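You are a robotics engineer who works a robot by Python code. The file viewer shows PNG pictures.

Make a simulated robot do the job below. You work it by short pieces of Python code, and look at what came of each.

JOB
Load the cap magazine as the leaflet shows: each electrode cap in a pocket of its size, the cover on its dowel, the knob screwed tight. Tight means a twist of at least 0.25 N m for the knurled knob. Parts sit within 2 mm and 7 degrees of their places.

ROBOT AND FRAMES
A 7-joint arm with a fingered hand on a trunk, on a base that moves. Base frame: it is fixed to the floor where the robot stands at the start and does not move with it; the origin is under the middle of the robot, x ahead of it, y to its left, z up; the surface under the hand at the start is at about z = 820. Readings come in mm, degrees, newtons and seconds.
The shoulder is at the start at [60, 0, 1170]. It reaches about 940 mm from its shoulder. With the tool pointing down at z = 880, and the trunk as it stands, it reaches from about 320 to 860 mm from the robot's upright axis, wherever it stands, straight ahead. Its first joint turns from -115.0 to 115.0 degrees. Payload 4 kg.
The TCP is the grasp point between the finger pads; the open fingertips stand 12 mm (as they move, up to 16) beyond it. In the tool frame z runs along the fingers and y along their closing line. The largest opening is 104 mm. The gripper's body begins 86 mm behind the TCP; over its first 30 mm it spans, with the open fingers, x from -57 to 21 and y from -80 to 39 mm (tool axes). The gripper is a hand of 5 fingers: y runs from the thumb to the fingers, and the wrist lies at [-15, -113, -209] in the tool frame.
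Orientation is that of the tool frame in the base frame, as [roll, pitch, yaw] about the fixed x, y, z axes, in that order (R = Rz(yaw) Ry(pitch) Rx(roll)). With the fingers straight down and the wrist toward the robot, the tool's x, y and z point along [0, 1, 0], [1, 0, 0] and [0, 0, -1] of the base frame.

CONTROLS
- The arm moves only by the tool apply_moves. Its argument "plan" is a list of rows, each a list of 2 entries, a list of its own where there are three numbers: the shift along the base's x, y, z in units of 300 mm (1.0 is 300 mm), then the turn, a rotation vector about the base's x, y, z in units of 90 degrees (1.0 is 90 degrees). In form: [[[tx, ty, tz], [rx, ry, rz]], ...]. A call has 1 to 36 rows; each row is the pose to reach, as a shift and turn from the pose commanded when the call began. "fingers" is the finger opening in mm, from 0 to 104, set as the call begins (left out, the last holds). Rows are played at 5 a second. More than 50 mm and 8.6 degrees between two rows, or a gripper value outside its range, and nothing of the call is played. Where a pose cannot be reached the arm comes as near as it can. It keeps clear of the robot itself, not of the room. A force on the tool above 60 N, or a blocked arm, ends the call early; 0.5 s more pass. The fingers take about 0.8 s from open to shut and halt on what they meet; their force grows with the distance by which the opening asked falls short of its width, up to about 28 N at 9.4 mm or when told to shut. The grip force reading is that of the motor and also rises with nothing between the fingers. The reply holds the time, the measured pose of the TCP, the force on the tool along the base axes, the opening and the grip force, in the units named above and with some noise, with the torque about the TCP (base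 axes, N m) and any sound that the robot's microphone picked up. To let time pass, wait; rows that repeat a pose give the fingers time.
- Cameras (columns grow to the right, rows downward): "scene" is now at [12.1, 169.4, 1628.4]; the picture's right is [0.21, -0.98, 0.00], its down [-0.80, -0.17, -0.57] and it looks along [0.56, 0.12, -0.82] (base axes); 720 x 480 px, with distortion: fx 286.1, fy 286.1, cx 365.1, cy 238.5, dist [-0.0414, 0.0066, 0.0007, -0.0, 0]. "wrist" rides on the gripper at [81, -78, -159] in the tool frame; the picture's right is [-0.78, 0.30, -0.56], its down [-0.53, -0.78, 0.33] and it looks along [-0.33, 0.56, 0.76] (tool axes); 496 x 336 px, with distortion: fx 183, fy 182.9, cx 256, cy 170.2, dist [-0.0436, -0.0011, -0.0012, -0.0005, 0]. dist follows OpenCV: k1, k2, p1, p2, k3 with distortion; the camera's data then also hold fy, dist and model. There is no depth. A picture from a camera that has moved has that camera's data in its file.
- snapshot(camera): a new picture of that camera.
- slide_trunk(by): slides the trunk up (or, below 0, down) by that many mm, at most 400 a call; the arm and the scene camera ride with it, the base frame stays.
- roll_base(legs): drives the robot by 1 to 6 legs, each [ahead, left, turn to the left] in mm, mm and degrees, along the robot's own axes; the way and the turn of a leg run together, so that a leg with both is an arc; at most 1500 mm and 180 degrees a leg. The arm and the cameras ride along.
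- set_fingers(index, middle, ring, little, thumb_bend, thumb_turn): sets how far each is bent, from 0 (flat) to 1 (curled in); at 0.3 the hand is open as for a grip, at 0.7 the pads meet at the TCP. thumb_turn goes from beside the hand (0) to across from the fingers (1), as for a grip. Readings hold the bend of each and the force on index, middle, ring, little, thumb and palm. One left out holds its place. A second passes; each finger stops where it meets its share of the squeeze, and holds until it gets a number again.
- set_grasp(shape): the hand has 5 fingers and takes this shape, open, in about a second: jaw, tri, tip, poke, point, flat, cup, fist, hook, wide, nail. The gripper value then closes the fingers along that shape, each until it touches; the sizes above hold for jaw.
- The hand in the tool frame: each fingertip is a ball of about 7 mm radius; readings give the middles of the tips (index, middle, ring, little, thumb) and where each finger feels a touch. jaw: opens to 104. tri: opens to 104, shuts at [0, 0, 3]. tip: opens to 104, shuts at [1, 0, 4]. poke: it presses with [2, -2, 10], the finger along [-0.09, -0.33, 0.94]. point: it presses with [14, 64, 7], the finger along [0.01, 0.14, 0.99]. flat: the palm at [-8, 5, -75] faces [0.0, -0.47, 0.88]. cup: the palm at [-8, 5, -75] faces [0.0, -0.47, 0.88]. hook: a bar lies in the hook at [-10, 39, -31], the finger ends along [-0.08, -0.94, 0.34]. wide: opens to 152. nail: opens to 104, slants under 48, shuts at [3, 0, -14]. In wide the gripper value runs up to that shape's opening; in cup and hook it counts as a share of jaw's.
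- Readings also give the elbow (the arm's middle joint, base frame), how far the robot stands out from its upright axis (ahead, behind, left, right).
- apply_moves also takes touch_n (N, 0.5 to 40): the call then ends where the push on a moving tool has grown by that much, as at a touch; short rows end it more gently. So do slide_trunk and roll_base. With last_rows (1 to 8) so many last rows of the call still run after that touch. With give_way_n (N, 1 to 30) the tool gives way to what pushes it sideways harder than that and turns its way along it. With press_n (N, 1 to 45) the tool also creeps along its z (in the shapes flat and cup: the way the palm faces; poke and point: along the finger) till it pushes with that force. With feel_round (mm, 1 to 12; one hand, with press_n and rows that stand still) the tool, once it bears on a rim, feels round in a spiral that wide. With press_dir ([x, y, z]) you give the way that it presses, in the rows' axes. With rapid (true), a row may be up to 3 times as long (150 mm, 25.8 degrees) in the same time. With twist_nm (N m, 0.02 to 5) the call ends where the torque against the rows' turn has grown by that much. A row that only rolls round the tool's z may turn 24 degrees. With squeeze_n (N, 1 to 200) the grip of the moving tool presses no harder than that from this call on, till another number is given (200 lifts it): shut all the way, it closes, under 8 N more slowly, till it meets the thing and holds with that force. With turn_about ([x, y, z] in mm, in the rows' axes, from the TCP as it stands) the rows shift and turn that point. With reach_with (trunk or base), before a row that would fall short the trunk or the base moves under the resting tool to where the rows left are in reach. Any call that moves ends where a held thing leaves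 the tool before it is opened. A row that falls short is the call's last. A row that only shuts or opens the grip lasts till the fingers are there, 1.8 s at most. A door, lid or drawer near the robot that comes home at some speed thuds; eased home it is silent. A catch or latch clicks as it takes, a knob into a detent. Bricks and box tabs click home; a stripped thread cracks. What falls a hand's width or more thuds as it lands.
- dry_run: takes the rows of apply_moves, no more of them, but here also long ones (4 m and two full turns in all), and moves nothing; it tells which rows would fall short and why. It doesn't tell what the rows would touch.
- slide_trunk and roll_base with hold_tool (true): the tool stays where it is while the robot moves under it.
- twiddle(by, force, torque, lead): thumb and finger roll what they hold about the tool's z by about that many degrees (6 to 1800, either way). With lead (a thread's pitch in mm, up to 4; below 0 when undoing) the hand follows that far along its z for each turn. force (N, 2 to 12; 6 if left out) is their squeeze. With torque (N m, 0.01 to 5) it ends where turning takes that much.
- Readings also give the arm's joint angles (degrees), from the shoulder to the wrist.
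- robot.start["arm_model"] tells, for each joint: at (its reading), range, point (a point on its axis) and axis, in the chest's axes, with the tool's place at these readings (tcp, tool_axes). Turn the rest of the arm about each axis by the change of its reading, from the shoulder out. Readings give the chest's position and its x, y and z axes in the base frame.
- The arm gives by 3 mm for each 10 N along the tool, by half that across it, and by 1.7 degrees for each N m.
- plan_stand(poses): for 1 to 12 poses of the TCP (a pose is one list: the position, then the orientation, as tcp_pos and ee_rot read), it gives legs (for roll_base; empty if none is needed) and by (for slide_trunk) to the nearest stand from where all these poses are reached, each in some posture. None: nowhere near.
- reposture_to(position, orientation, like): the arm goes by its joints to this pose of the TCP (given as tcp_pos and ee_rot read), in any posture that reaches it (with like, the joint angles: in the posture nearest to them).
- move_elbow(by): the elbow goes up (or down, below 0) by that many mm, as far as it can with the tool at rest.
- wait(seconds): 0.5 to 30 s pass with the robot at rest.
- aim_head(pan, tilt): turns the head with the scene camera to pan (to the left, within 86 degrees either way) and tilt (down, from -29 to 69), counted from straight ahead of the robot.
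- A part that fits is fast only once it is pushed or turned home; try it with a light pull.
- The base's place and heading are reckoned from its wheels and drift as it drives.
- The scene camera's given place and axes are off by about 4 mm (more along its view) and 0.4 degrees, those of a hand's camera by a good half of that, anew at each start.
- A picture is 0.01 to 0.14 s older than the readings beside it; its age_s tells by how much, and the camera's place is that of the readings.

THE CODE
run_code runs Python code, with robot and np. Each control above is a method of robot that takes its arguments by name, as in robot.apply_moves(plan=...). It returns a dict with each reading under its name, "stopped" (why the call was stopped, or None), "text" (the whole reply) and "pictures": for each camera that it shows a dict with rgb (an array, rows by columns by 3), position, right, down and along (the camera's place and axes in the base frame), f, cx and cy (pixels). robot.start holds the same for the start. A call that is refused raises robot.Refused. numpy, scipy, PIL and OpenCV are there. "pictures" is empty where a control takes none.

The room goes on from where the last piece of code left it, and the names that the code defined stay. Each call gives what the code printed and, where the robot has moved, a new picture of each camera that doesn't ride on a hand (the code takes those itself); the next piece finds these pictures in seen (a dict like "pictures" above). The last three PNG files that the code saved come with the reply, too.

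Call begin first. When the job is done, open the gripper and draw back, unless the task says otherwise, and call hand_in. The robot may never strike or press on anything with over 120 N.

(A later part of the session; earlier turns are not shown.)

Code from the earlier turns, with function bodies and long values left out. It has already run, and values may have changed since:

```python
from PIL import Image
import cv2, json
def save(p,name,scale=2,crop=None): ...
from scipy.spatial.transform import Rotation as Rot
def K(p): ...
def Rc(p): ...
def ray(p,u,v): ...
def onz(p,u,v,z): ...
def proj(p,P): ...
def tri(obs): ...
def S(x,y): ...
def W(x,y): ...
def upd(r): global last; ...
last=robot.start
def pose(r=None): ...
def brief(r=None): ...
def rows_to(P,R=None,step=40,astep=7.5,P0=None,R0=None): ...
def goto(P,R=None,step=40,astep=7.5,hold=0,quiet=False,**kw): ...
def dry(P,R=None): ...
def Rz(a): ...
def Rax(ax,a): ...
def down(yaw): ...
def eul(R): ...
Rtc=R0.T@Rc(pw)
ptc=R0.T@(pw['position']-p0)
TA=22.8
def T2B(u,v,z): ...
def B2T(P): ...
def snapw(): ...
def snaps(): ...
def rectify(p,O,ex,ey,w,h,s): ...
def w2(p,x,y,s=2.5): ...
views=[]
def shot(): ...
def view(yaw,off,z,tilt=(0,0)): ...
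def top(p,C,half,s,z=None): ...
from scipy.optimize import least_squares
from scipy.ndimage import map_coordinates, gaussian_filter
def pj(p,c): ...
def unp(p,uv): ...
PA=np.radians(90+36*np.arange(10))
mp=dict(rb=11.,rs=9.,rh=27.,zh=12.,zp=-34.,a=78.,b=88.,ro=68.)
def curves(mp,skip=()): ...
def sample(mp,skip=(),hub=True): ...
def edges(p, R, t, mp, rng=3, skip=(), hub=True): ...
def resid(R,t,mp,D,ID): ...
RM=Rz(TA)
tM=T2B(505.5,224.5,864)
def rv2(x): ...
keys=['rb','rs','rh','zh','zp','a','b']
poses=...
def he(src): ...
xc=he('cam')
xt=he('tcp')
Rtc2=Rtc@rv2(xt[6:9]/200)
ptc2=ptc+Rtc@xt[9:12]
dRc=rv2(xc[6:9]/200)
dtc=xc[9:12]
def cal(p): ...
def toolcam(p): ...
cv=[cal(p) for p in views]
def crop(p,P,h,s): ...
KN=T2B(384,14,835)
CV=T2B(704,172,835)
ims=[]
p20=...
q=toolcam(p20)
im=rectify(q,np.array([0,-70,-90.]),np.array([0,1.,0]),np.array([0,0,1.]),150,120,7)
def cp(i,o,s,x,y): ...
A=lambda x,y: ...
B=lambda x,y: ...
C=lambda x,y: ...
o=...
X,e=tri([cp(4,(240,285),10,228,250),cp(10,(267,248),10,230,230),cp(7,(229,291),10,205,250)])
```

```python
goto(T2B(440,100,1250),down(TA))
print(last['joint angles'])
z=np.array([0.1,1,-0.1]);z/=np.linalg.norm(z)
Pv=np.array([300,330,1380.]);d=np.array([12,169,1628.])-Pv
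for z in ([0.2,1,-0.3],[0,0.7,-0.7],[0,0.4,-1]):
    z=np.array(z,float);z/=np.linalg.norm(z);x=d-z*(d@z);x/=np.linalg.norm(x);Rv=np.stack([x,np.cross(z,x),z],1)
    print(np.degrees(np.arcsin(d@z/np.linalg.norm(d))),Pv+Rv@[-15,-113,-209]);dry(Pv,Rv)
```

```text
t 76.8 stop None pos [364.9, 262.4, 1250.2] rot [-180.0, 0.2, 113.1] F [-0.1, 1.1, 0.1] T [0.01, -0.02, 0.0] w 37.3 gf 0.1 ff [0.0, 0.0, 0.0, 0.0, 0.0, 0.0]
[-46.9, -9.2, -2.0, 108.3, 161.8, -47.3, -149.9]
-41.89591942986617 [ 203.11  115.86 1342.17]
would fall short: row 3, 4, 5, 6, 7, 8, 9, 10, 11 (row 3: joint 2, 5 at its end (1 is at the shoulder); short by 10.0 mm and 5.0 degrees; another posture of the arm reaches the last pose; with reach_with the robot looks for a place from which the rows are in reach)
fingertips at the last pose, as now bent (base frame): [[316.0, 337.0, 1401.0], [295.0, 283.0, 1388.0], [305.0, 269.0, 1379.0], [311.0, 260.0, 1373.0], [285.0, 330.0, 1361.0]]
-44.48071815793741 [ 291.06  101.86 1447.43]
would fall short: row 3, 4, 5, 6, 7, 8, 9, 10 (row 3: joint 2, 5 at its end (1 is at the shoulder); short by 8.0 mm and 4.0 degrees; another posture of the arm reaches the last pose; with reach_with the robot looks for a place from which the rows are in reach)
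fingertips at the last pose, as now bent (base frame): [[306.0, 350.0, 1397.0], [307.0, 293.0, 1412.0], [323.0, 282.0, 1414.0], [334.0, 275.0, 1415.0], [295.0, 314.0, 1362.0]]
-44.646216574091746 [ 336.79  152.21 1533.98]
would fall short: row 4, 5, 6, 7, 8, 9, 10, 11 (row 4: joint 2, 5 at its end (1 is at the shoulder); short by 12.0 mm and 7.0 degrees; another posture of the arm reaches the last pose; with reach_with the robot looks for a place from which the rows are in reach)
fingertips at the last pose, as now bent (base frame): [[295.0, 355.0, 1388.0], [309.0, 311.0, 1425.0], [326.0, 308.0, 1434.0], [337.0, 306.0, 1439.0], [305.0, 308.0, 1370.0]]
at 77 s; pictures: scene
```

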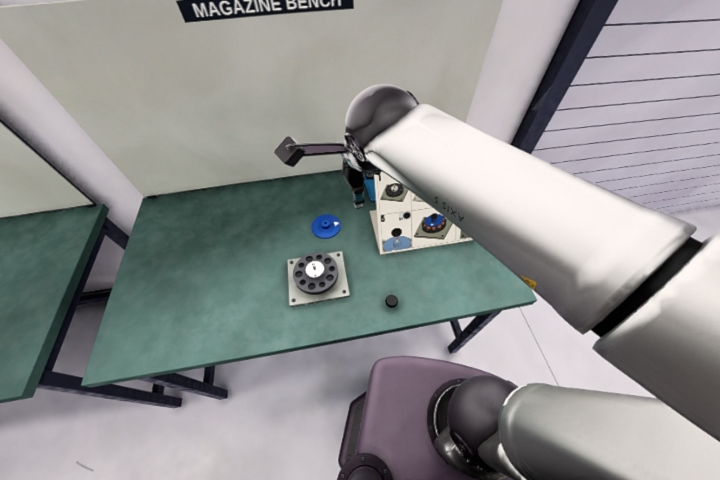

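```python
AM=robot.start['arm_model'];AP=np.array(AM['point']);AX=np.array(AM['axis']);AX/=np.linalg.norm(AX,axis=1)[:,None];AQ=np.array(AM['at']);RNG=np.array(AM['range'])
def chest(r=None):
    r=r or last; return np.array(r['chest position']),np.array(r['chest axes']).T
def fk(q,ch=None):
    cp_,cR=ch or chest();R=np.eye(3);t=np.zeros(3);pts=[]
    for i in range(7):
        pts.append(R@AP[i]+t)
        Ri=Rot.from_rotvec(AX[i]*np.radians(q[i]-AQ[i])).as_matrix()
        t=t+R@(AP[i]-Ri@AP[i]);R=R@Ri
    return cR@(R@np.array(AM['tcp'])+t)+cp_,cR@R@np.array(AM['tool_axes']).T,np.array(pts)@cR.T+cp_
def ik(P,R,q0,ch=None,w=0.02):
    q0=np.clip(np.array(q0,float),RNG[:,0]+3,RNG[:,1]-3)
    def f(q):
        p,r,_=fk(q,ch);return np.r_[p-P,Rot.from_matrix(r@R.T).as_rotvec()*300,w*(q-q0)]
    s=least_squares(f,q0,bounds=(RNG[:,0]+2,RNG[:,1]-2));return s.x,np.linalg.norm(s.fun[:6])
print(fk(last['joint angles'])[0],last['tcp_pos'])
x=d/np.linalg.norm(d);z=np.cross(x,[0,0,1]);z/=np.linalg.norm(z);Rv=np.stack([x,np.cross(z,x),z],1);print(Rv)
qv,e=ik(Pv,Rv,AQ);print(qv,e,fk(qv)[2])
r=upd(robot.reposture_to(position=list(T2B(460,60,1250)),orientation=eul(down(TA)),like=[-30,-5,0,110,0,40,0]));brief();print(r['joint angles'])
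dry(Pv,Rv)
```

```text
[ 364.38  262.69 1251.37] [364.9, 262.4, 1250.2]
[[-0.7   0.52 -0.49]
 [-0.39  0.29  0.87]
 [ 0.6   0.8   0.  ]]
[-13.47   9.61   9.24 122.72 121.49  96.33 -91.95] 0.0251417113089833 [[  59.36    0.9  1070.18]
 [  59.3     0.9  1170.18]
 [  76.32    5.03 1273.66]
 [ 116.04   14.6  1515.26]
 [ 191.92   48.31 1440.06]
 [ 353.13  120.01 1280.27]
 [ 347.91  181.08 1313.88]]
t 81.2 stop None pos [401.0, 232.0, 1248.9] rot [-179.9, 0.0, 112.9] F [-0.9, 0.2, 0.8] T [-0.01, 0.02, 0.01] w 37.3 gf 0.1 ff [0.0, 0.1, 0.0, 0.0, 0.0, 0.0]
[-19.8, -8.0, 14.2, 107.2, -7.1, 44.4, 15.2]
every row is in reach
fingertips at the last pose, as now bent (base frame): [[311.0, 342.0, 1401.0], [326.0, 292.0, 1373.0], [341.0, 290.0, 1360.0], [350.0, 289.0, 1352.0], [285.0, 327.0, 1360.0]]
at 81 s; pictures: scene
```

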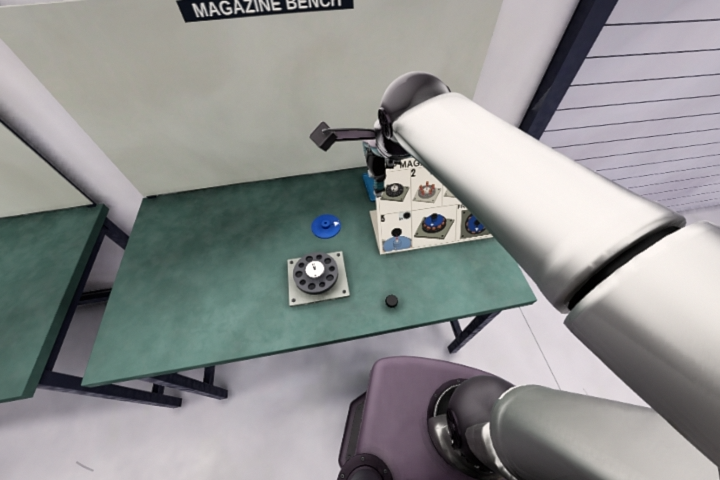

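```python
goto(Pv,Rv,hold=2,fingers=18)
upd(robot.wait(seconds=0.5));p=snaps();P,R=pose();print(last['fingertips'],last['joint angles'])
im=rectify(p,P+R@np.array([0,-90,-140.]),R[:,1],R[:,2],180,170,6)
for y in range(-80,90,20): cv2.line(im,((y+90)*6,0),((y+90)*6,1020),(255,255,0) if y else (255,0,0),1)
for z in range(-120,30,20): cv2.line(im,(0,(z+140)*6),(1080,(z+140)*6),(255,255,0) if z else (255,0,0),1)
Image.fromarray(im).save('w.png')
```

```text
t 85.0 stop None pos [299.8, 330.3, 1381.2] rot [89.8, -37.1, -150.7] F [0.0, 0.0, 0.2] T [0.04, 0.01, 0.0] w 18.0 gf 0.1 ff [0.0, 0.0, 0.1, 0.0, 0.0, 0.0]
[[-0.5, 15.3, 3.5], [-9.0, -4.2, -46.9], [-25.6, -6.9, -54.0], [-36.5, -7.3, -61.9], [0.2, -16.9, 3.2]] [-45.4, 9.7, -24.8, 123.0, 125.2, 100.3, -88.8]
at 86 s; pictures: scene, w.png
```

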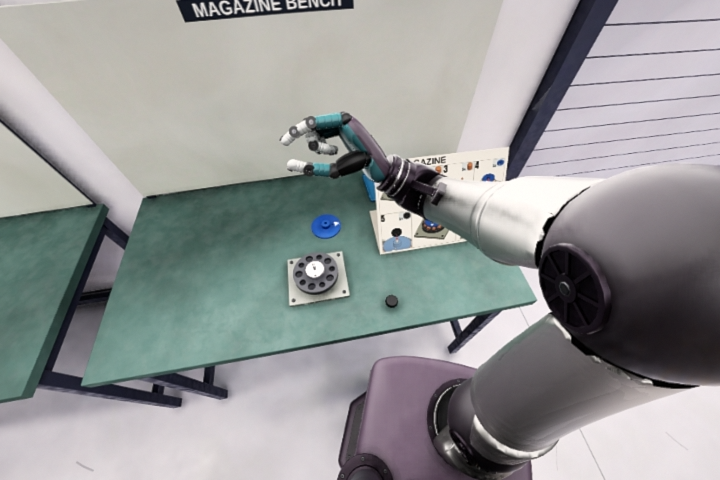

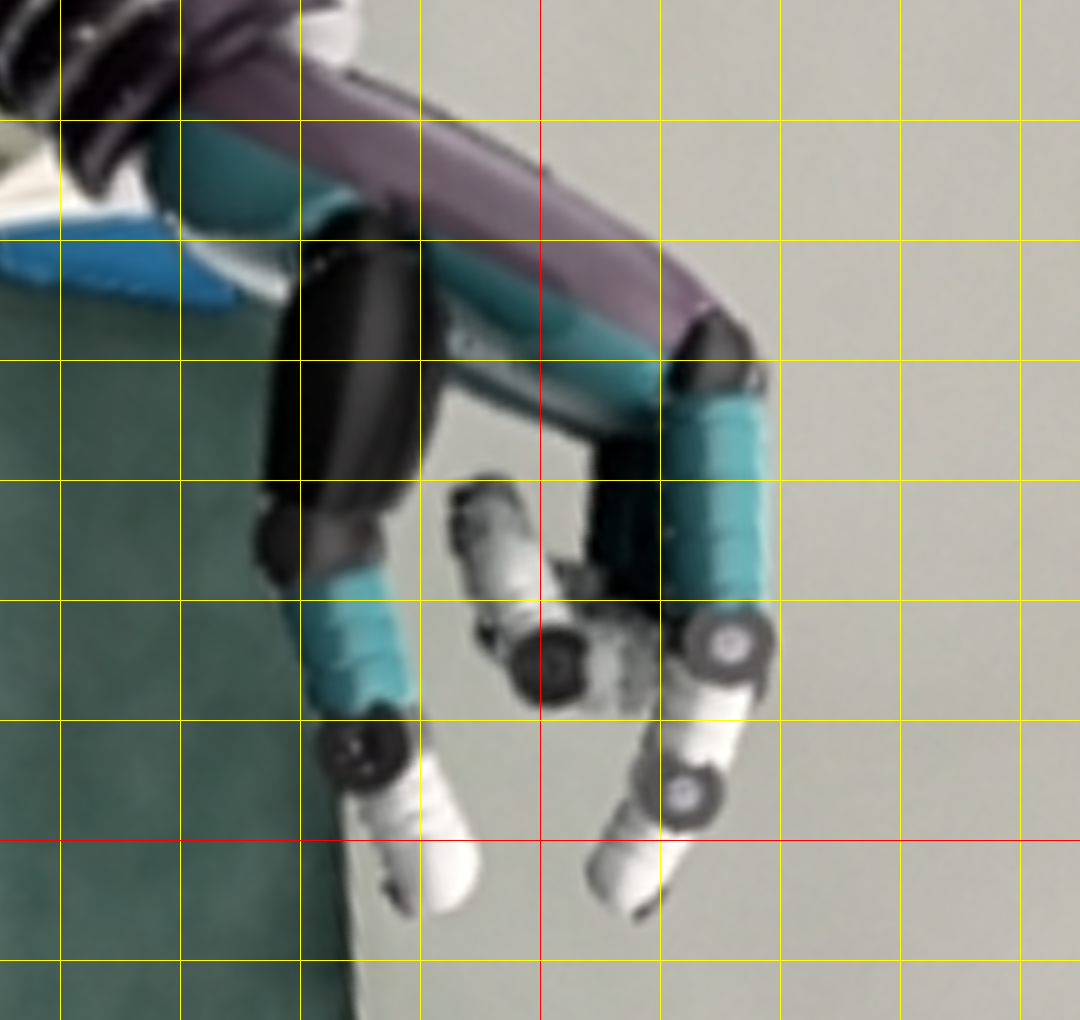

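```python
goto(np.array([430,150,1250.]),down(10),hold=1,fingers=40);print(last['joint angles'])
goto(np.array([400,280,1220.]),down(30),hold=1);print(last['joint angles'])
ims=[]
for pan,tilt in[(-40,50),(-86,50),(86,60)]:
    r=robot.aim_head(pan=pan,tilt=tilt);upd(r);p=snaps();ims.append(p)
Image.fromarray(np.vstack([np.hstack([ims[0]['rgb'],ims[1]['rgb']]),np.hstack([ims[2]['rgb'],ims[2]['rgb']*0])])).save('all.png')
upd(robot.aim_head(pan=-20,tilt=55));
```

```text
t 89.1 stop None pos [430.2, 149.2, 1250.7] rot [-179.9, -0.3, 100.2] F [0.2, -0.1, -0.4] T [-0.01, 0.01, 0.01] w 38.9 gf 0.1 ff [0.0, 0.1, 0.1, 0.0, 0.0, 0.1]
[-9.8, -10.5, 11.6, 109.3, -6.7, 44.8, 15.0]
t 91.2 stop None pos [398.9, 280.1, 1217.3] rot [-179.8, 0.3, 119.9] F [-0.2, -0.3, 0.9] T [0.01, -0.02, -0.04] w 38.9 gf 0.1 ff [0.0, 0.1, 0.0, 0.0, 0.0, 0.0]
[-17.9, -2.3, 21.5, 107.3, -8.4, 38.7, 14.6]
at 100 s; pictures: scene, all.png
```

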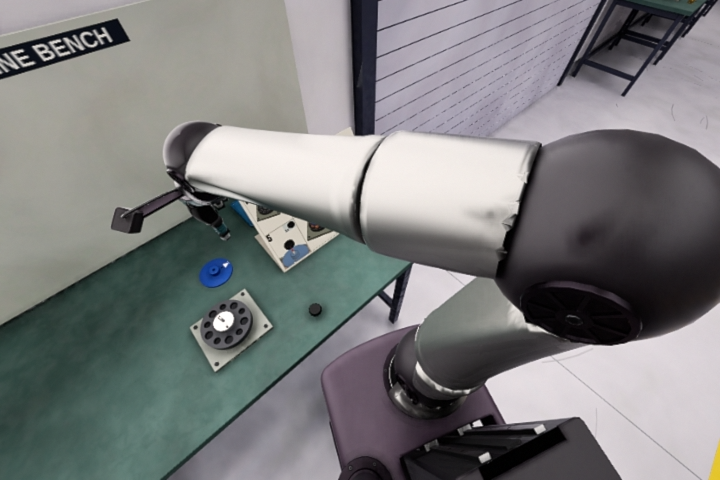

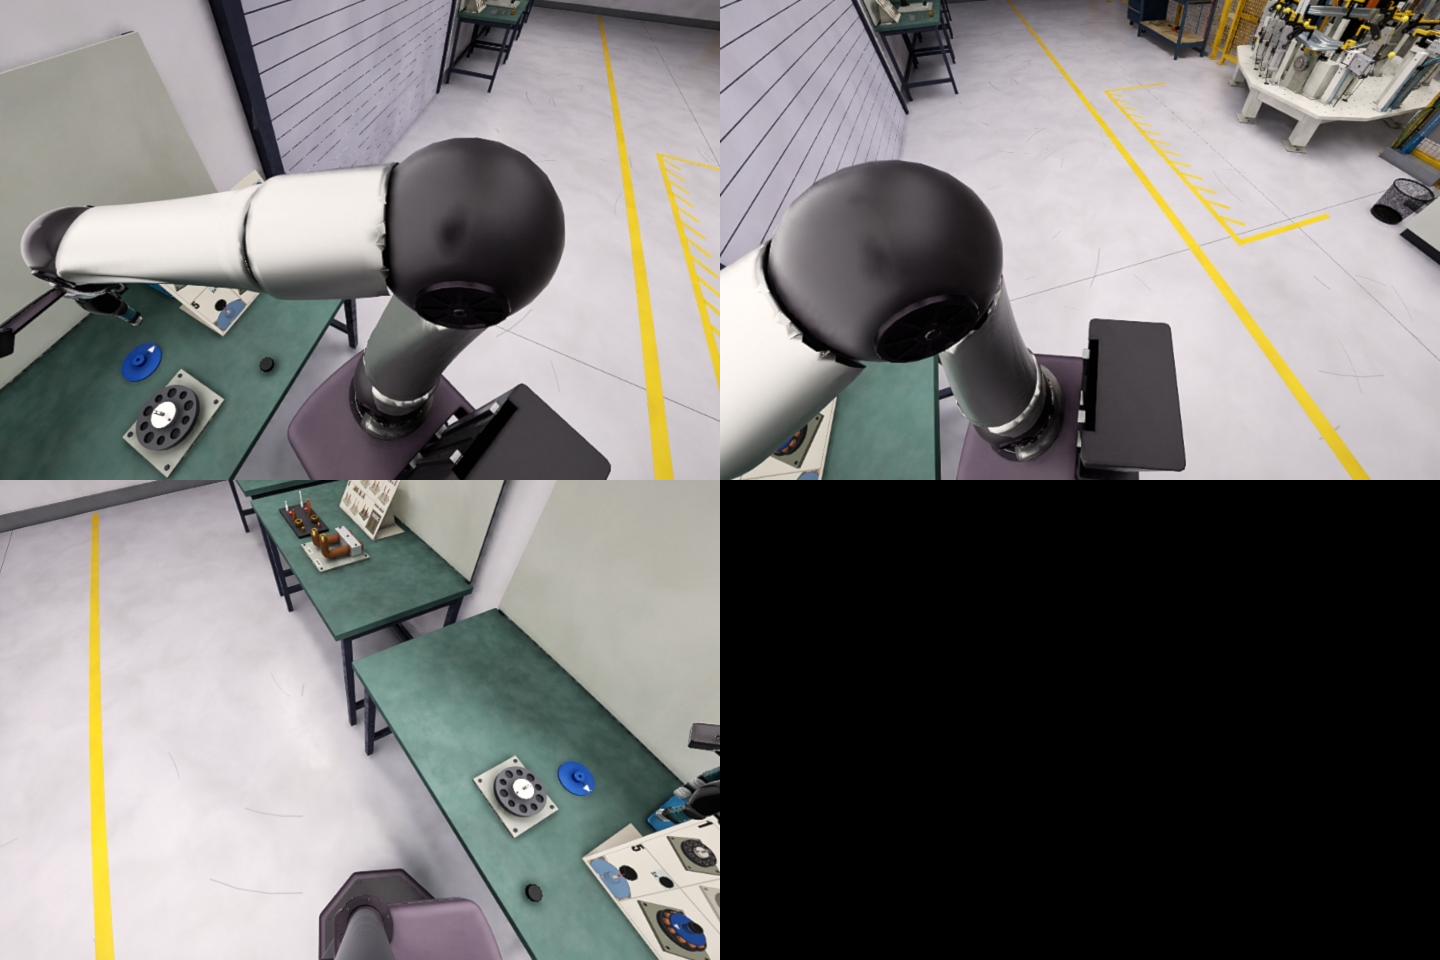

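```python
def basepose():
    x,y,h=last['robot x, y, heading'];t=B2T([x,y,0]);return t[0],t[1],h-TA
def drive(wps,**kw):
    u,v,h=basepose();legs=[]
    for w in wps:
        if len(w)==1: legs.append([0,0,float(w[0]-h)]);h=w[0]
        else:
            dd=Rz(-h)@np.array([w[0]-u,w[1]-v,0]);legs.append([float(dd[0]),float(dd[1]),0]);u,v=w
    r=upd(robot.roll_base(legs=legs,**kw));print(r['stopped'],np.round(basepose(),1),r['time_s']);return r
goto(np.array([460,100,1220.]),down(0),hold=1)
drive([(-100,0),(-100,-830),(45,)])
upd(robot.aim_head(pan=0,tilt=45)); p=snaps(); sA=p; save(p,'s.png',1.6)
```

```text
t 101.5 stop None pos [459.9, 100.9, 1222.6] rot [179.8, -0.1, 90.0] F [-0.7, 0.5, -0.7] T [0.0, -0.03, 0.03] w 38.9 gf 0.0 ff [0.1, 0.0, 0.1, 0.0, 0.0, 0.1]
None [-129.8 -851.9   44.3] 109.6
at 111 s; pictures: scene, s.png
```

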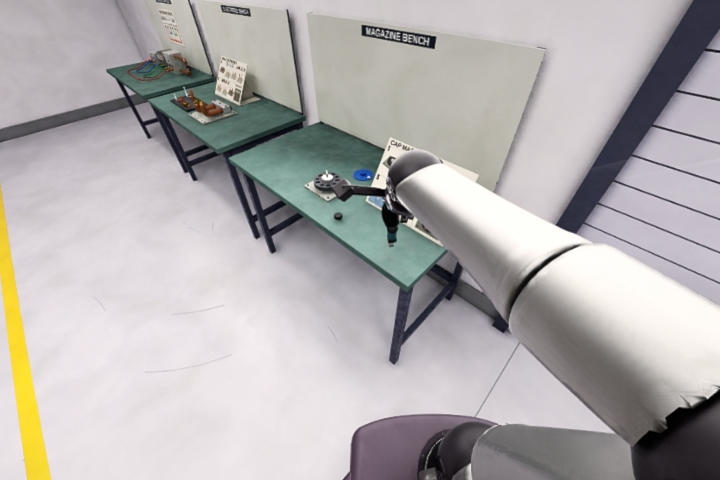

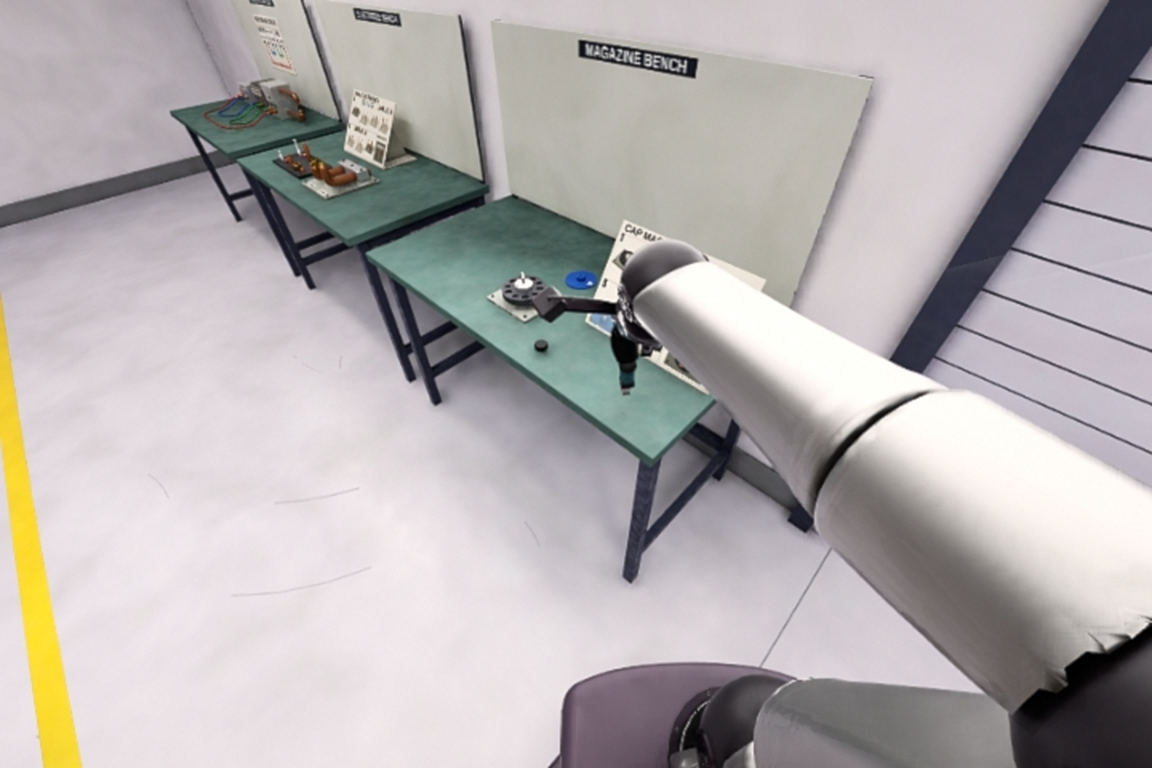

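```python
for n,uv,z in [('post',(788,520),0),('post',(806,532),0),('leg',(630,583),0),('leg',(719,480),0),('corner',(650,458),820),('knob',(541,344),840),('cover',(582,277),845),('skirt',(760,490),0)]:
    print(n,B2T(onz(*w2(sA,*uv,1.6),z)))
def chest_at(u,v,h,z=1170): return T2B(u,v,z),Rz(TA+h)
for (u,v,h) in[(600,-730,90),(600,-730,70)]:
  ch=chest_at(u,v,h)
  for cu,cv_,tilt in[(925,-107,22),(904,-46,15),(807,-81,0),(824,-251,0),(891,-247,10)]:
    R=Rax(T2B(0,1,0),-tilt)@down(TA+90)
    q,e=ik(T2B(cu,cv_,838),R,[0,40,0,90,0,10,0],ch);pts=fk(q,ch)[2];print(h,cu,cv_,q.round(0),round(e,1),B2T(pts[3]),B2T(pts[5]))
```

```text
post [ 966.77 -690.19    0.  ]
post [ 968.08 -765.22    0.  ]
leg [ 349.83 -398.18    0.  ]
leg [ 935.81 -391.83    0.  ]
corner [ 303.34 -416.54  820.  ]
knob [380.1   20.05 840.  ]
cover [689.63 167.24 845.  ]
skirt [1012.23 -541.46    0.  ]
90 925 -107 [ 30.  64.  -0.  80. -22.  -7. -15.] 0.0 [ 757.35 -396.86 1321.8 ] [ 860.57 -220.45 1037.6 ]
90 904 -46 [ 34.  70.  11.  65. -15.   6. -24.] 0.0 [ 782.89 -396.25 1288.57] [ 864.38 -159.45 1043.97]
90 807 -81 [ 41.  67.  24.  79. -14.   5. -23.] 0.0 [ 809.97 -426.7  1308.84] [ 822.04 -194.44 1047.2 ]
90 824 -251 [ 58.  57.  24. 109. -39. -11.  -9.] 0.0 [ 849.55 -516.57 1362.3 ] [ 839.02 -364.45 1047.2 ]
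90 891 -247 [ 50.  55.  11. 104. -42. -16.  -6.] 0.0 [ 821.93 -486.73 1369.64] [ 869.47 -360.45 1046.63]
70 925 -107 [  6.  64.  -3.  81. -18.  -8. -15.] 0.0 [ 758.06 -392.19 1324.9 ] [ 860.58 -220.45 1037.6 ]
70 904 -46 [ 10.  69.   9.  67. -15.   5. -20.] 0.0 [ 786.56 -392.08 1293.71] [ 864.38 -159.45 1043.97]
70 807 -81 [ 17.  66.  22.  80. -14.   4. -19.] 0.0 [ 814.78 -421.05 1313.92] [ 822.04 -194.45 1047.2 ]
70 824 -251 [ 33.  56.  21. 111. -35. -14. -10.] 0.0 [ 853.   -503.04 1368.35] [ 839.03 -364.45 1047.2 ]
70 891 -247 [ 27.  55.  11. 106. -34. -17. -11.] 0.0 [ 831.69 -481.99 1372.74] [ 869.48 -360.44 1046.63]
at 111 s; pictures: none, as the robot has not moved
```

```python
drive([(90,)]);drive([(450,-800)]);drive([(600,-780)])
upd(robot.aim_head(pan=-25,tilt=48)); p=snaps(); sB=p; save(p,'s.png',1.6);print(B2T(pose()[0]),last['joint angles'])
```

```text
None [-127.4 -850.1   90.6] 113.4
None [ 446.3 -787.4   90.9] 116.9
None [ 600.2 -788.2   91.2] 118.7
[ 490.32 -326.41 1222.7 ] [-5.3, -6.9, 10.2, 111.1, -12.8, 40.3, 23.0]
at 120 s; pictures: scene, s.png
```

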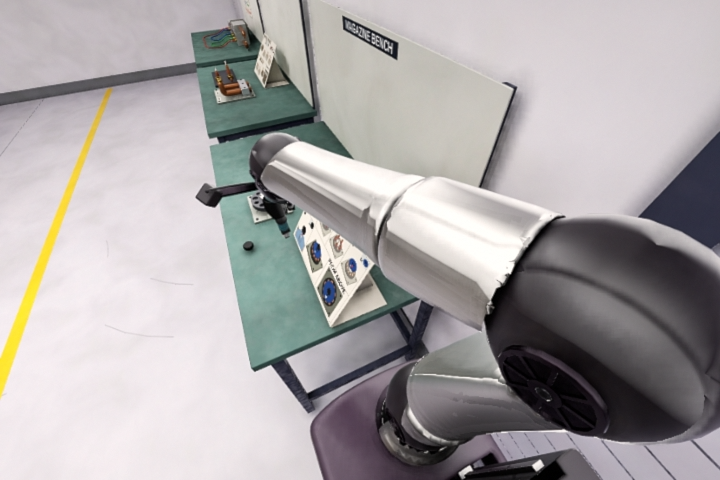

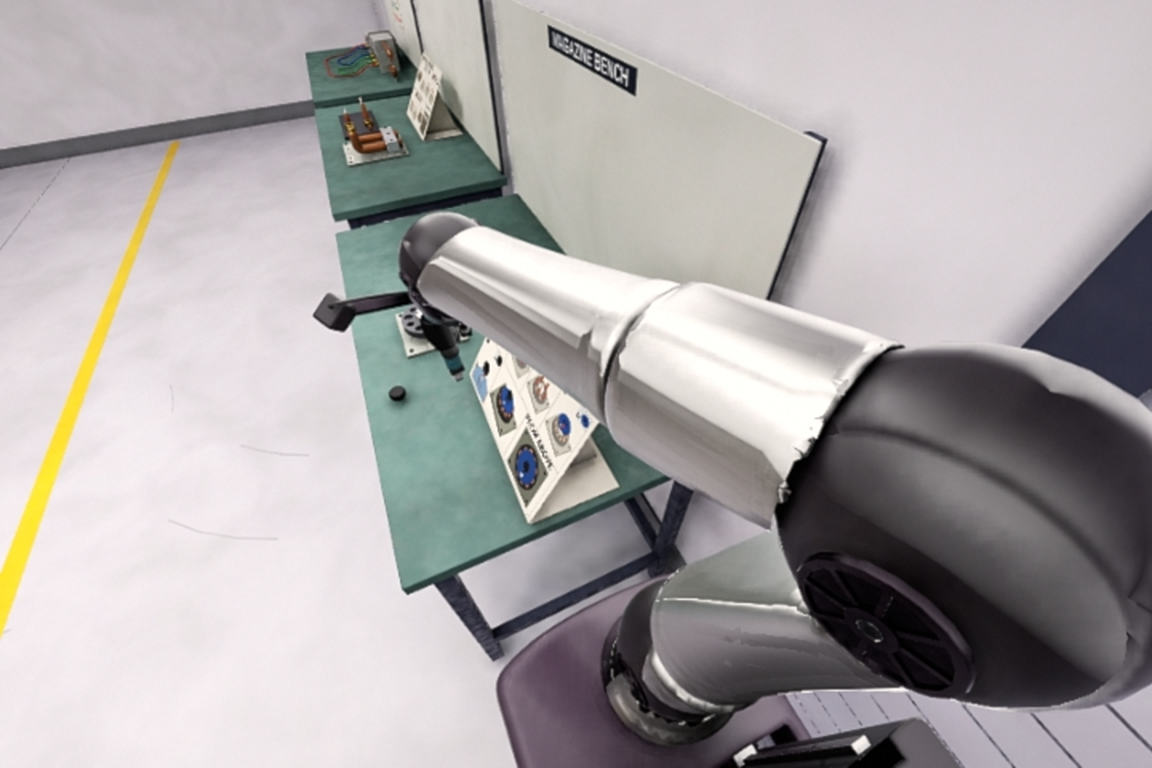

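```python
def st():
    print('TCP(t)',B2T(pose()[0]),'q',last['joint angles'],'elbow',B2T(last['elbow']),'chestz',last['chest position'][2])
goto(T2B(680,-280,1200),down(TA+90),hold=1);st()
ta=cal(shot())
goto(T2B(850,-260,1180),down(TA+90),hold=1);st()
tb=cal(shot());save(ta,'w0.png',2.5);save(tb,'w1.png',2.5)
```

```text
t 121.9 stop None pos [734.9, 4.7, 1200.2] rot [180.0, 0.0, -157.0] F [0.3, 0.5, 0.3] T [-0.02, 0.02, 0.0] w 38.9 gf 0.1 ff [0.0, 0.1, 0.0, 0.0, 0.0, 0.1]
TCP(t) [ 679.3  -280.45 1200.2 ] q [5.3, 1.9, -12.5, 106.6, 17.7, 37.0, -27.7] elbow [ 599.97 -713.55 1520.6 ] chestz 1170.3
t 124.1 stop None pos [884.2, 89.2, 1178.4] rot [-180.0, -0.2, -157.4] F [0.9, 0.7, 1.2] T [0.0, -0.03, -0.06] w 38.9 gf 0.0 ff [0.1, 0.0, 0.1, 0.0, 0.0, 0.0]
TCP(t) [ 849.68 -260.41 1178.4 ] q [24.7, 18.7, -17.4, 91.1, 39.2, 47.2, -59.7] elbow [ 644.7 -621.6 1498. ] chestz 1170.4
at 125 s; pictures: scene, w0.png, w1.png
```

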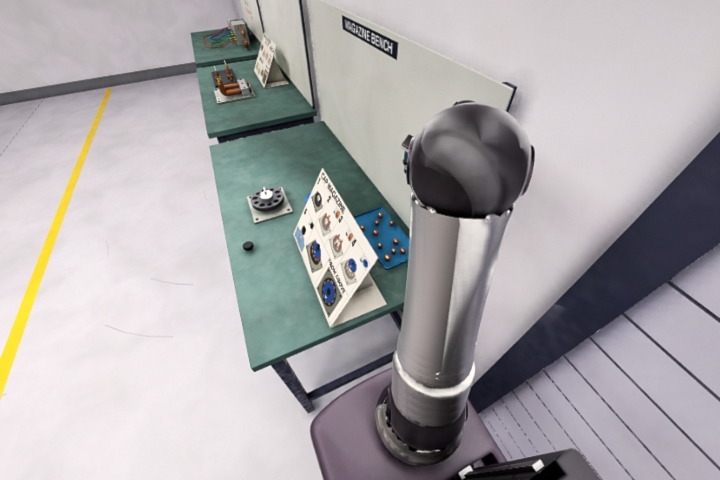

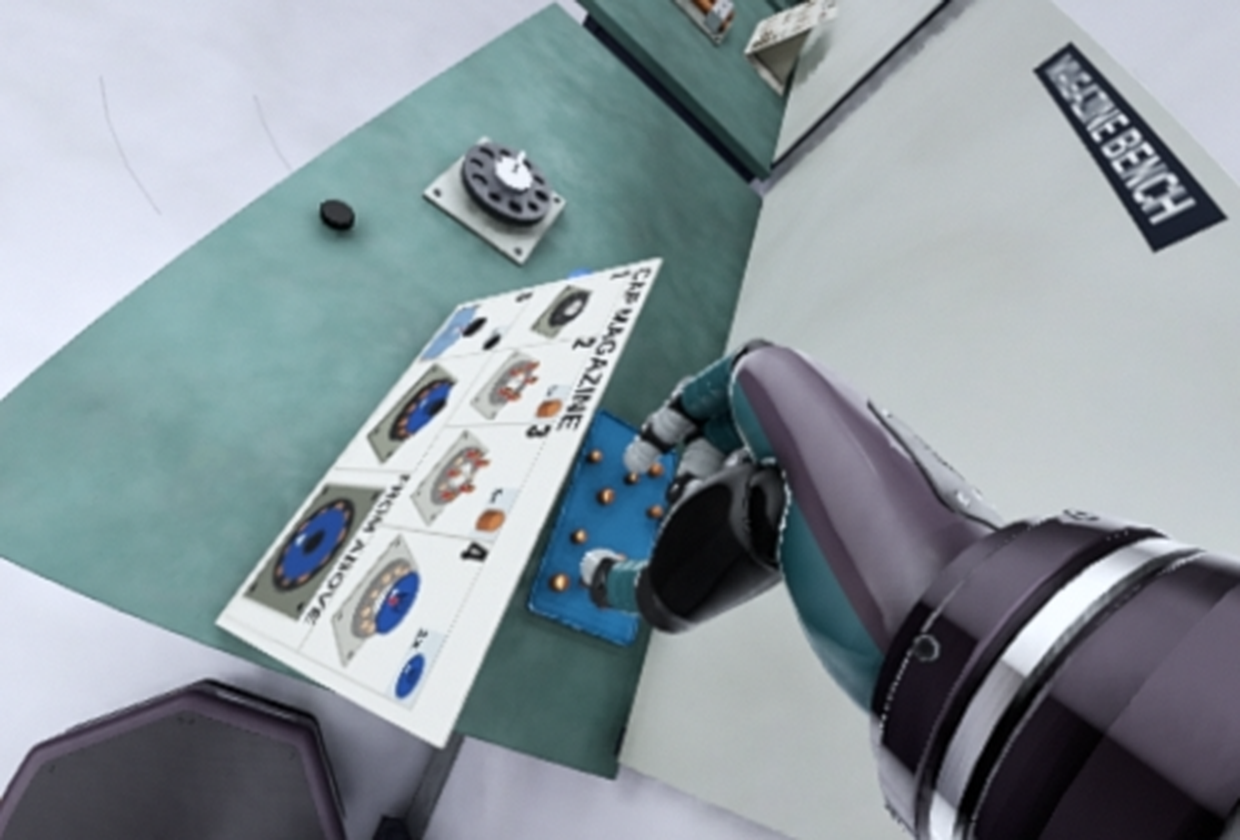

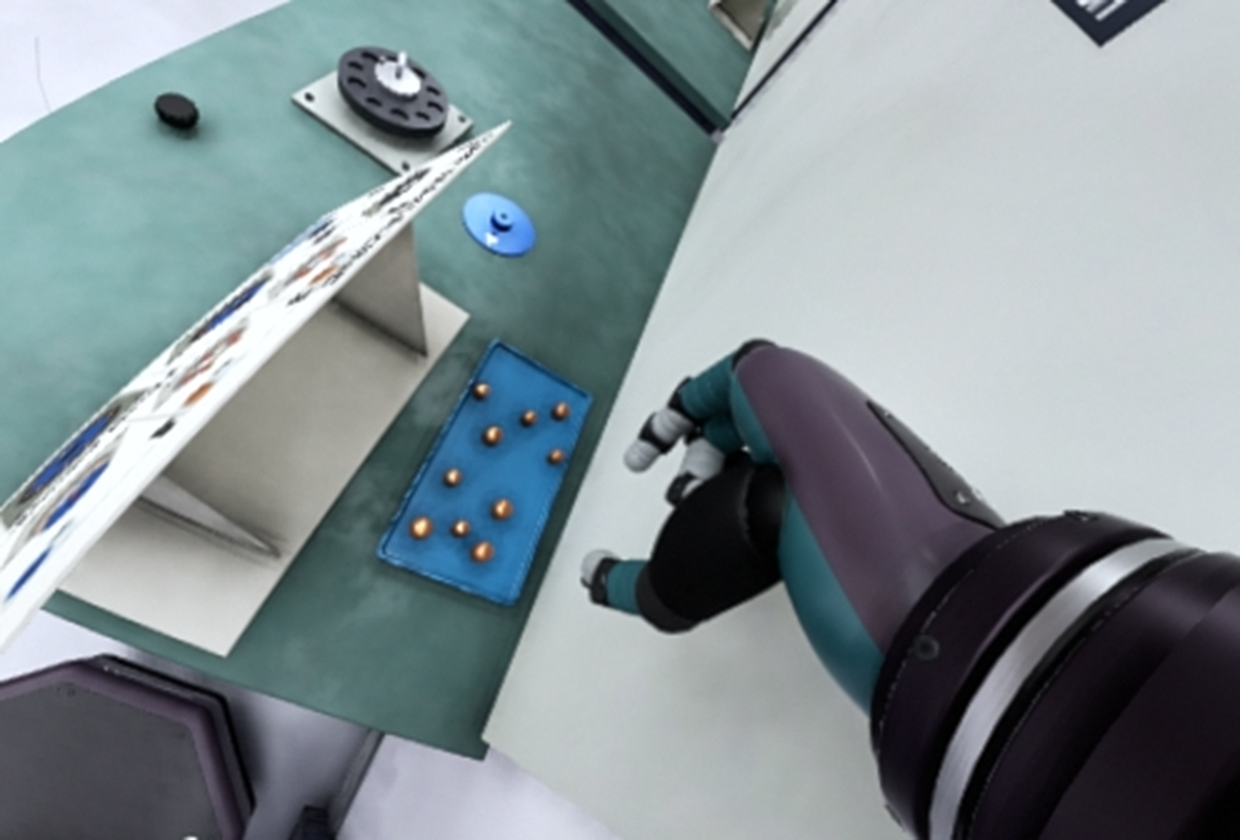

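```python
for n,a,b in[('panel',(619,765),(483,738)),('tabcorner',(615,778),(485,759)),('leafTL',(661,258),(510,122)),('stud',(522,155),(402,55)),('sign',(1155,251),(1101,45)),('panelL',(762,197),(722,137))]:
    X,e=tri([w2(ta,*a),w2(tb,*b)]);print(n,B2T(X),e)
print('leafTR',B2T(onz(*w2(ta,443,748),1085)),'leafBR',B2T(onz(*w2(ta,217,623),823)),'leafBL',B2T(onz(*w2(ta,458,305),823)),'base',B2T(onz(*w2(tb,225,657),823)),B2T(onz(*w2(tb,468,316),823)))
print('edge',B2T(onz(*w2(ta,0,400),821)),B2T(onz(*w2(ta,555,3),821)),B2T(onz(*w2(ta,0,553),821)))
capuv=[(561,410),(556,456),(529,417),(492,435),(481,390),(502,509),(482,551),(460,527),(452,477),(421,527)]
caps0=np.array([onz(*w2(tb,*uv),836) for uv in capuv]);print(np.array([B2T(c) for c in caps0]))
```

```text
panel [ 952.84 -386.52  840.81] [array([ 0.1, -1.1]), array([-0.3,  1.3])]
tabcorner [ 974.75 -403.9   808.22] [array([ 0. , -0.3]), array([-0.1,  0.3])]
leafTL [ 679.94   31.19 1079.79] [array([ 0.1, -0.1]), array([-0.1,  0.1])]
stud [478.22 242.65 907.11] [array([-0.1,  0.2]), array([ 0.1, -0.2])]
sign [ 943.84   39.08 1377.68] [array([-0.3,  0.1]), array([ 0.3, -0.2])]
panelL [922.11 845.51 846.35] [array([ 1.1, -0.9]), array([-1.1,  1. ])]
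leafTR [ 684.26 -393.54 1085.  ] leafBR [ 533.52 -395.    823.  ] leafBL [528.31  23.95 823.  ] base [ 725.78 -392.51  823.  ] [721.69  23.93 823.  ]
edge [ 291.36 -316.65  821.  ] [278.53 855.32 821.  ] [ 374.16 -412.99  821.  ]
[[ 880.65  -27.18  836.  ]
 [ 901.04  -87.66  836.  ]
 [ 848.84  -60.84  836.  ]
 [ 821.3  -106.91  836.  ]
 [ 783.87  -64.01  836.  ]
 [ 871.29 -178.38  836.  ]
 [ 872.69 -228.5   836.  ]
 [ 840.4  -216.43  836.  ]
 [ 807.21 -173.21  836.  ]
 [ 806.37 -233.76  836.  ]]
at 125 s; pictures: none, as the robot has not moved
```

```python
HP=np.array([[81,-78,-159,30],[-15,-113,-209,55],[-15,-70,-150,48],[-46,25,-60,12],[-46,-30,-110,14],[-40,20,-40,10],[30,-85,-165,20],[10,35,-60,12]],float)
def clear(P,R,off=(0,0)):
    X=np.array([B2T(P+R@h[:3]) for h in HP]);r=HP[:,3]
    wall=(947-X[:,0]-r).min()
    a=np.array([531,823.]);b=np.array([684,1082.]);s=np.clip((X[:,[0,2]]-a)@(b-a)/((b-a)@(b-a)),0,1)
    dl=np.linalg.norm(X[:,[0,2]]-a-s[:,None]*(b-a),axis=1);dv=np.maximum(0,np.maximum(-395-X[:,1],X[:,1]-31))
    return round(wall),round((np.hypot(dl,dv)-r).min())
def RT(tilt,yaw=90): return Rax(T2B(0,1,0),-tilt)@down(TA+yaw)
for c in caps0: print(B2T(c),[clear(c,RT(t)) for t in(0,10,20,25)])
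tv=[]
for P in [(850,-220,1000),(855,-210,910),(855,-60,910)]:
    print(clear(T2B(*P),RT(0)));goto(T2B(*P),RT(0),hold=1,step=30);st();tv.append(cal(shot()))
save(tv[1],'w0.png',2.5);save(tv[2],'w1.png',2.5)
```

```text
[880.65 -27.18 836.  ] [(-4, 114), (19, 99), (32, 90), (37, 77)]
[901.04 -87.66 836.  ] [(-24, 131), (-1, 117), (11, 108), (17, 96)]
[848.84 -60.84 836.  ] [(28, 86), (51, 72), (63, 61), (69, 48)]
[ 821.3  -106.91  836.  ] [(56, 63), (79, 48), (91, 36), (96, 24)]
[783.87 -64.01 836.  ] [(93, 30), (116, 16), (128, 4), (134, -8)]
[ 871.29 -178.38  836.  ] [(6, 106), (29, 91), (41, 82), (46, 68)]
[ 872.69 -228.5   836.  ] [(4, 107), (27, 93), (40, 83), (45, 70)]
[ 840.4  -216.43  836.  ] [(37, 79), (60, 65), (72, 54), (77, 41)]
[ 807.21 -173.21  836.  ] [(70, 51), (93, 36), (105, 24), (110, 12)]
[ 806.37 -233.76  836.  ] [(71, 50), (94, 36), (106, 24), (111, 12)]
(27, 85)
t 126.7 stop None pos [870.4, 127.4, 1001.5] rot [-179.8, 0.3, -157.0] F [0.5, 0.4, 0.2] T [0.01, 0.01, 0.02] w 38.9 gf 0.0 ff [0.0, 0.0, 0.1, 0.0, 0.0, 0.0]
TCP(t) [ 851.76 -219.85 1001.5 ] q [32.4, 37.8, -4.1, 94.6, 56.6, 26.6, -81.3] elbow [ 710.52 -541.66 1448.6 ] chestz 1170.4
(22, 61)
t 128.8 stop None pos [869.3, 137.0, 907.8] rot [179.8, -0.2, -157.0] F [-0.4, -0.2, -1.0] T [0.0, 0.01, -0.01] w 38.9 gf 0.1 ff [0.0, 0.0, 0.0, 0.0, 0.1, 0.1]
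TCP(t) [ 854.47 -210.57  907.8 ] q [40.5, 50.3, 7.1, 92.3, 67.9, 17.1, -99.2] elbow [ 770.93 -516.4  1395.3 ] chestz 1170.8
(22, 61)
t 131.2 stop None pos [811.4, 276.8, 909.9] rot [-179.8, 0.3, -157.5] F [-0.7, 0.5, -0.8] T [-0.01, 0.02, -0.01] w 38.9 gf 0.0 ff [0.0, 0.0, 0.0, 0.0, 0.0, 0.0]
TCP(t) [855.26 -59.26 909.9 ] q [20.4, 67.0, -14.3, 57.0, 54.5, 31.5, -62.2] elbow [ 703.38 -420.31 1311.7 ] chestz 1171.3
at 132 s; pictures: scene, w0.png, w1.png
```

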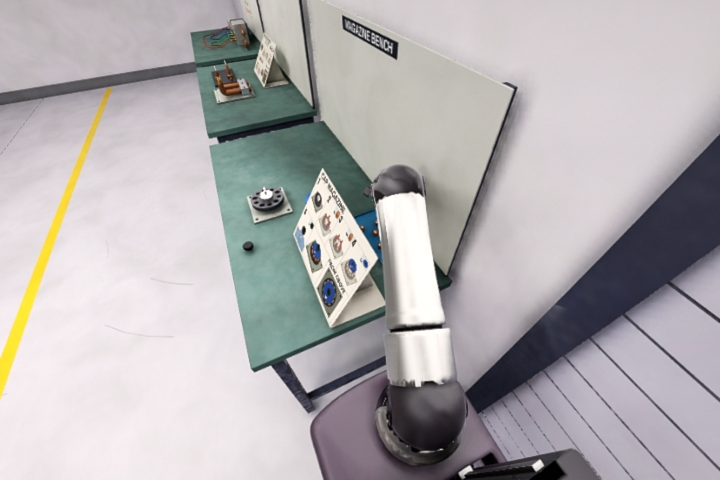

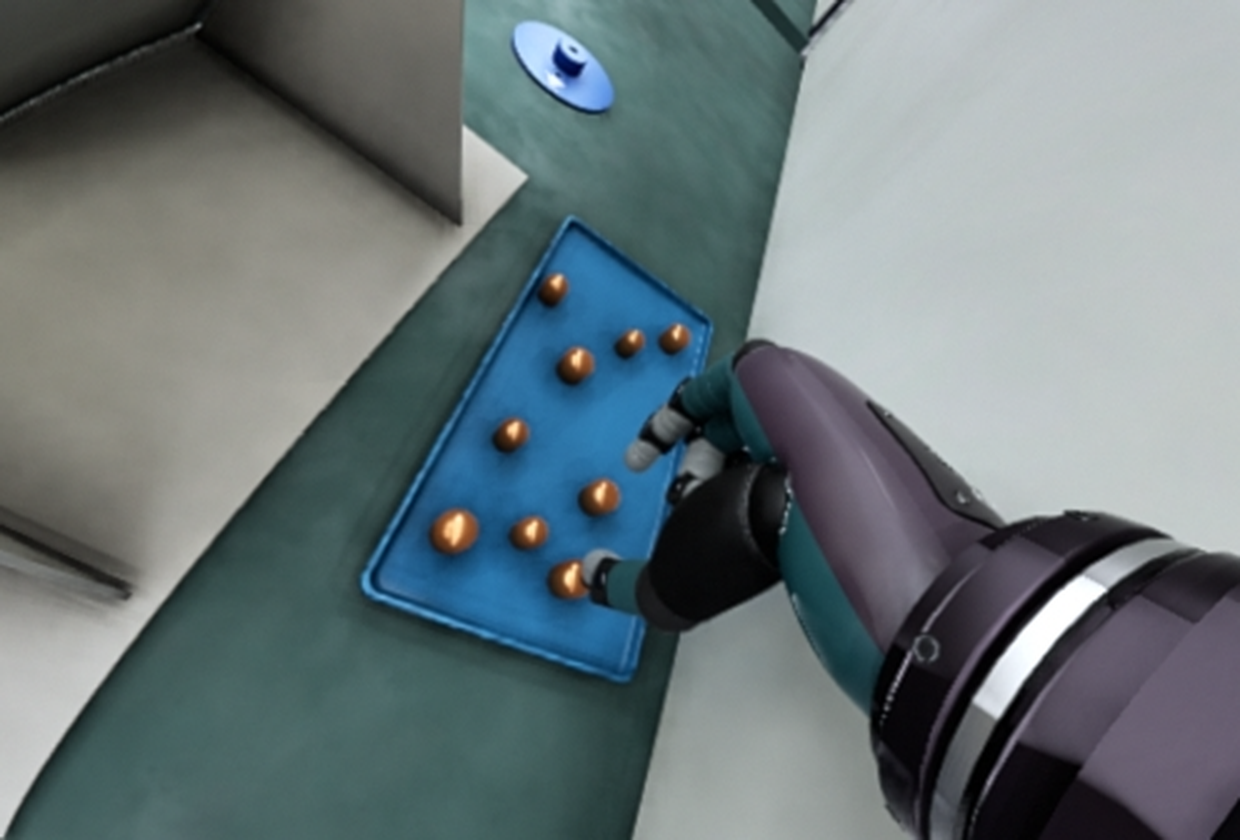

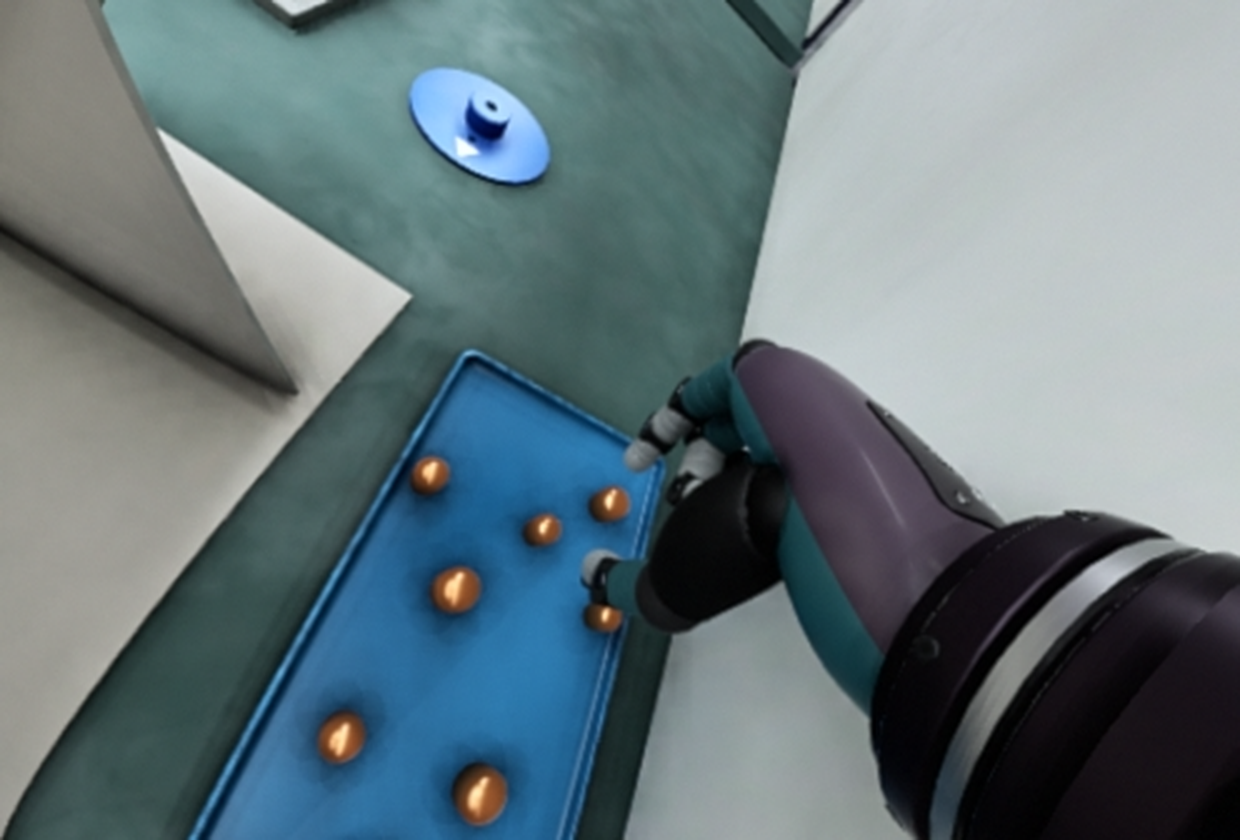

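```python
for P in [(850,-330,890),(820,-150,900),(850,-140,960)]:
    print(clear(T2B(*P),RT(0)));goto(T2B(*P),RT(0),hold=1,step=30,quiet=True);st();tv.append(cal(shot()))
TH=np.linspace(0,2*np.pi,24,endpoint=False);DIRS=np.c_[np.cos(TH),np.sin(TH)]
def blob(p,P,h=16,thr=None):
    u,v=proj(p,P)[0];H,Wd=p['rgb'].shape[:2]
    x0=int(round(u))-h;y0=int(round(v))-h
    if x0<0 or y0<0 or x0+2*h>=Wd or y0+2*h>=H: return None
    c=cv2.resize(p['rgb'][y0:y0+2*h+1,x0:x0+2*h+1].astype('f4'),None,fx=8,fy=8,interpolation=cv2.INTER_CUBIC)
    g=(c[...,0]-c[...,2])/(c[...,0]+c[...,2]+10)
    if thr is None: thr=(np.percentile(g,25)+0.5)/2
    m=(g>thr).astype('u1');n,l,s_,ce=cv2.connectedComponentsWithStats(m)
    good=[i for i in range(1,n) if s_[i,4]>1200]
    if not good: return None
    i=min(good,key=lambda i:np.hypot(*(ce[i]-(h+.5)*8)))
    if np.hypot(*(ce[i]-(h+.5)*8))>8*8: return None
    ct=max(cv2.findContours((l==i).astype('u1'),cv2.RETR_EXTERNAL,cv2.CHAIN_APPROX_NONE)[0],key=len)[:,0]
    return (ct+.5)/8-.5+[x0,y0]
T48=np.linspace(0,2*np.pi,48,endpoint=False);C48=np.c_[np.cos(T48),np.sin(T48),0*T48]
def capmodel(B,r,h1,h2,r2,Rm=np.eye(3)):
    return B+np.vstack([C48*r,C48*r+[0,0,h1],C48*r2+[0,0,h2]])@Rm.T
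def pjw(p,X): return pj(p,(X-p['position'])@Rc(p))
def supp(uv): return (uv@DIRS.T).max(0)
obs=[]
for j,p in enumerate(tv):
    for i,c in enumerate(caps0):
        b=blob(p,c)
        if b is not None: obs.append((j,i,b))
big=[0,3,5,6,9]
def f(x):
    out=[]
    for j,i,b in obs:
        out.append(supp(pjw(tv[j],capmodel(np.r_[x[2*i:2*i+2],x[30]]+np.r_[x[34+2*j:36+2*j],0],x[20+i],x[31],x[32],x[33])))-supp(b))
    return np.r_[np.concatenate(out),x[34:]*.5]
s=least_squares(f,np.r_[caps0[:,:2].ravel(),[9]*10,824,16,24,3,np.zeros(2*len(tv))],loss='cauchy',f_scale=.3);x=s.x
for i in range(10): print(i,B2T(np.r_[x[2*i:2*i+2],0]),x[20+i].round(2),sum(o[1]==i for o in obs))
print(x[30:],np.median(abs(s.fun)))
capsXY=x[:20].reshape(10,2).copy();xcap=x.copy()
def overlay(p,P,h,sc,curves):
    im,o=crop(p,P,h,sc);im=im.copy()
    for c,col in curves: cv2.polylines(im,[(((c-o+.5)*sc-.5)*16).astype(np.int32)],True,col,1,cv2.LINE_AA,4)
    return im
def hull(uv): return cv2.convexHull(uv.astype('f4'))[:,0]
ims=[]
for j,i in[(3,4),(3,3),(3,8),(3,9),(1,4),(1,3),(1,8),(1,9),(2,4),(2,3),(2,8),(2,2)]:
    B=np.r_[x[2*i:2*i+2],x[30]]+np.r_[x[34+2*j:36+2*j],0]
    ims.append(overlay(tv[j],B+[0,0,12],15,10,[(hull(pjw(tv[j],capmodel(B,x[20+i],*x[31:34]))),(255,255,0))]))
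Image.fromarray(np.vstack([np.hstack(ims[i:i+4]) for i in(0,4,8)])).save('all.png')
```

```text
(27, 62)
TCP(t) [ 851.96 -333.18  890.2 ] q [64.6, 47.3, 23.3, 112.0, 97.2, 11.5, -146.0] elbow [ 829.4  -609.53 1408.8 ] chestz 1170.3
(57, 30)
TCP(t) [ 819.23 -147.81  901.  ] q [27.6, 54.6, -0.4, 83.7, 64.5, 17.8, -85.3] elbow [ 725.19 -467.77 1375.1 ] chestz 1170.0
(27, 63)
TCP(t) [ 849.63 -139.76  960.5 ] q [24.0, 50.7, -10.3, 79.1, 58.3, 28.3, -74.7] elbow [ 704.12 -473.78 1392.3 ] chestz 1169.6
0 [881.05 -27.56   0.  ] 9.05 5
1 [901.89 -88.     0.  ] 7.45 4
2 [849.12 -60.87   0.  ] 7.19 5
3 [ 821.61 -106.19    0.  ] 9.69 6
4 [783.85 -63.86   0.  ] 7.49 6
5 [ 871.54 -178.38    0.  ] 9.61 3
6 [ 873.41 -229.01    0.  ] 9.74 5
7 [ 841.44 -217.33    0.  ] 7.67 5
8 [ 807.57 -173.1     0.  ] 7.61 6
9 [ 806.55 -234.17    0.  ] 9.9 5
[827.55  12.35  15.68   3.23   0.54   1.34  -0.54  -0.23  -0.28  -0.02  -0.04  -0.46   0.73   0.49  -0.02  -0.01] 0.1793872093755997
at 140 s; pictures: scene, all.png
```

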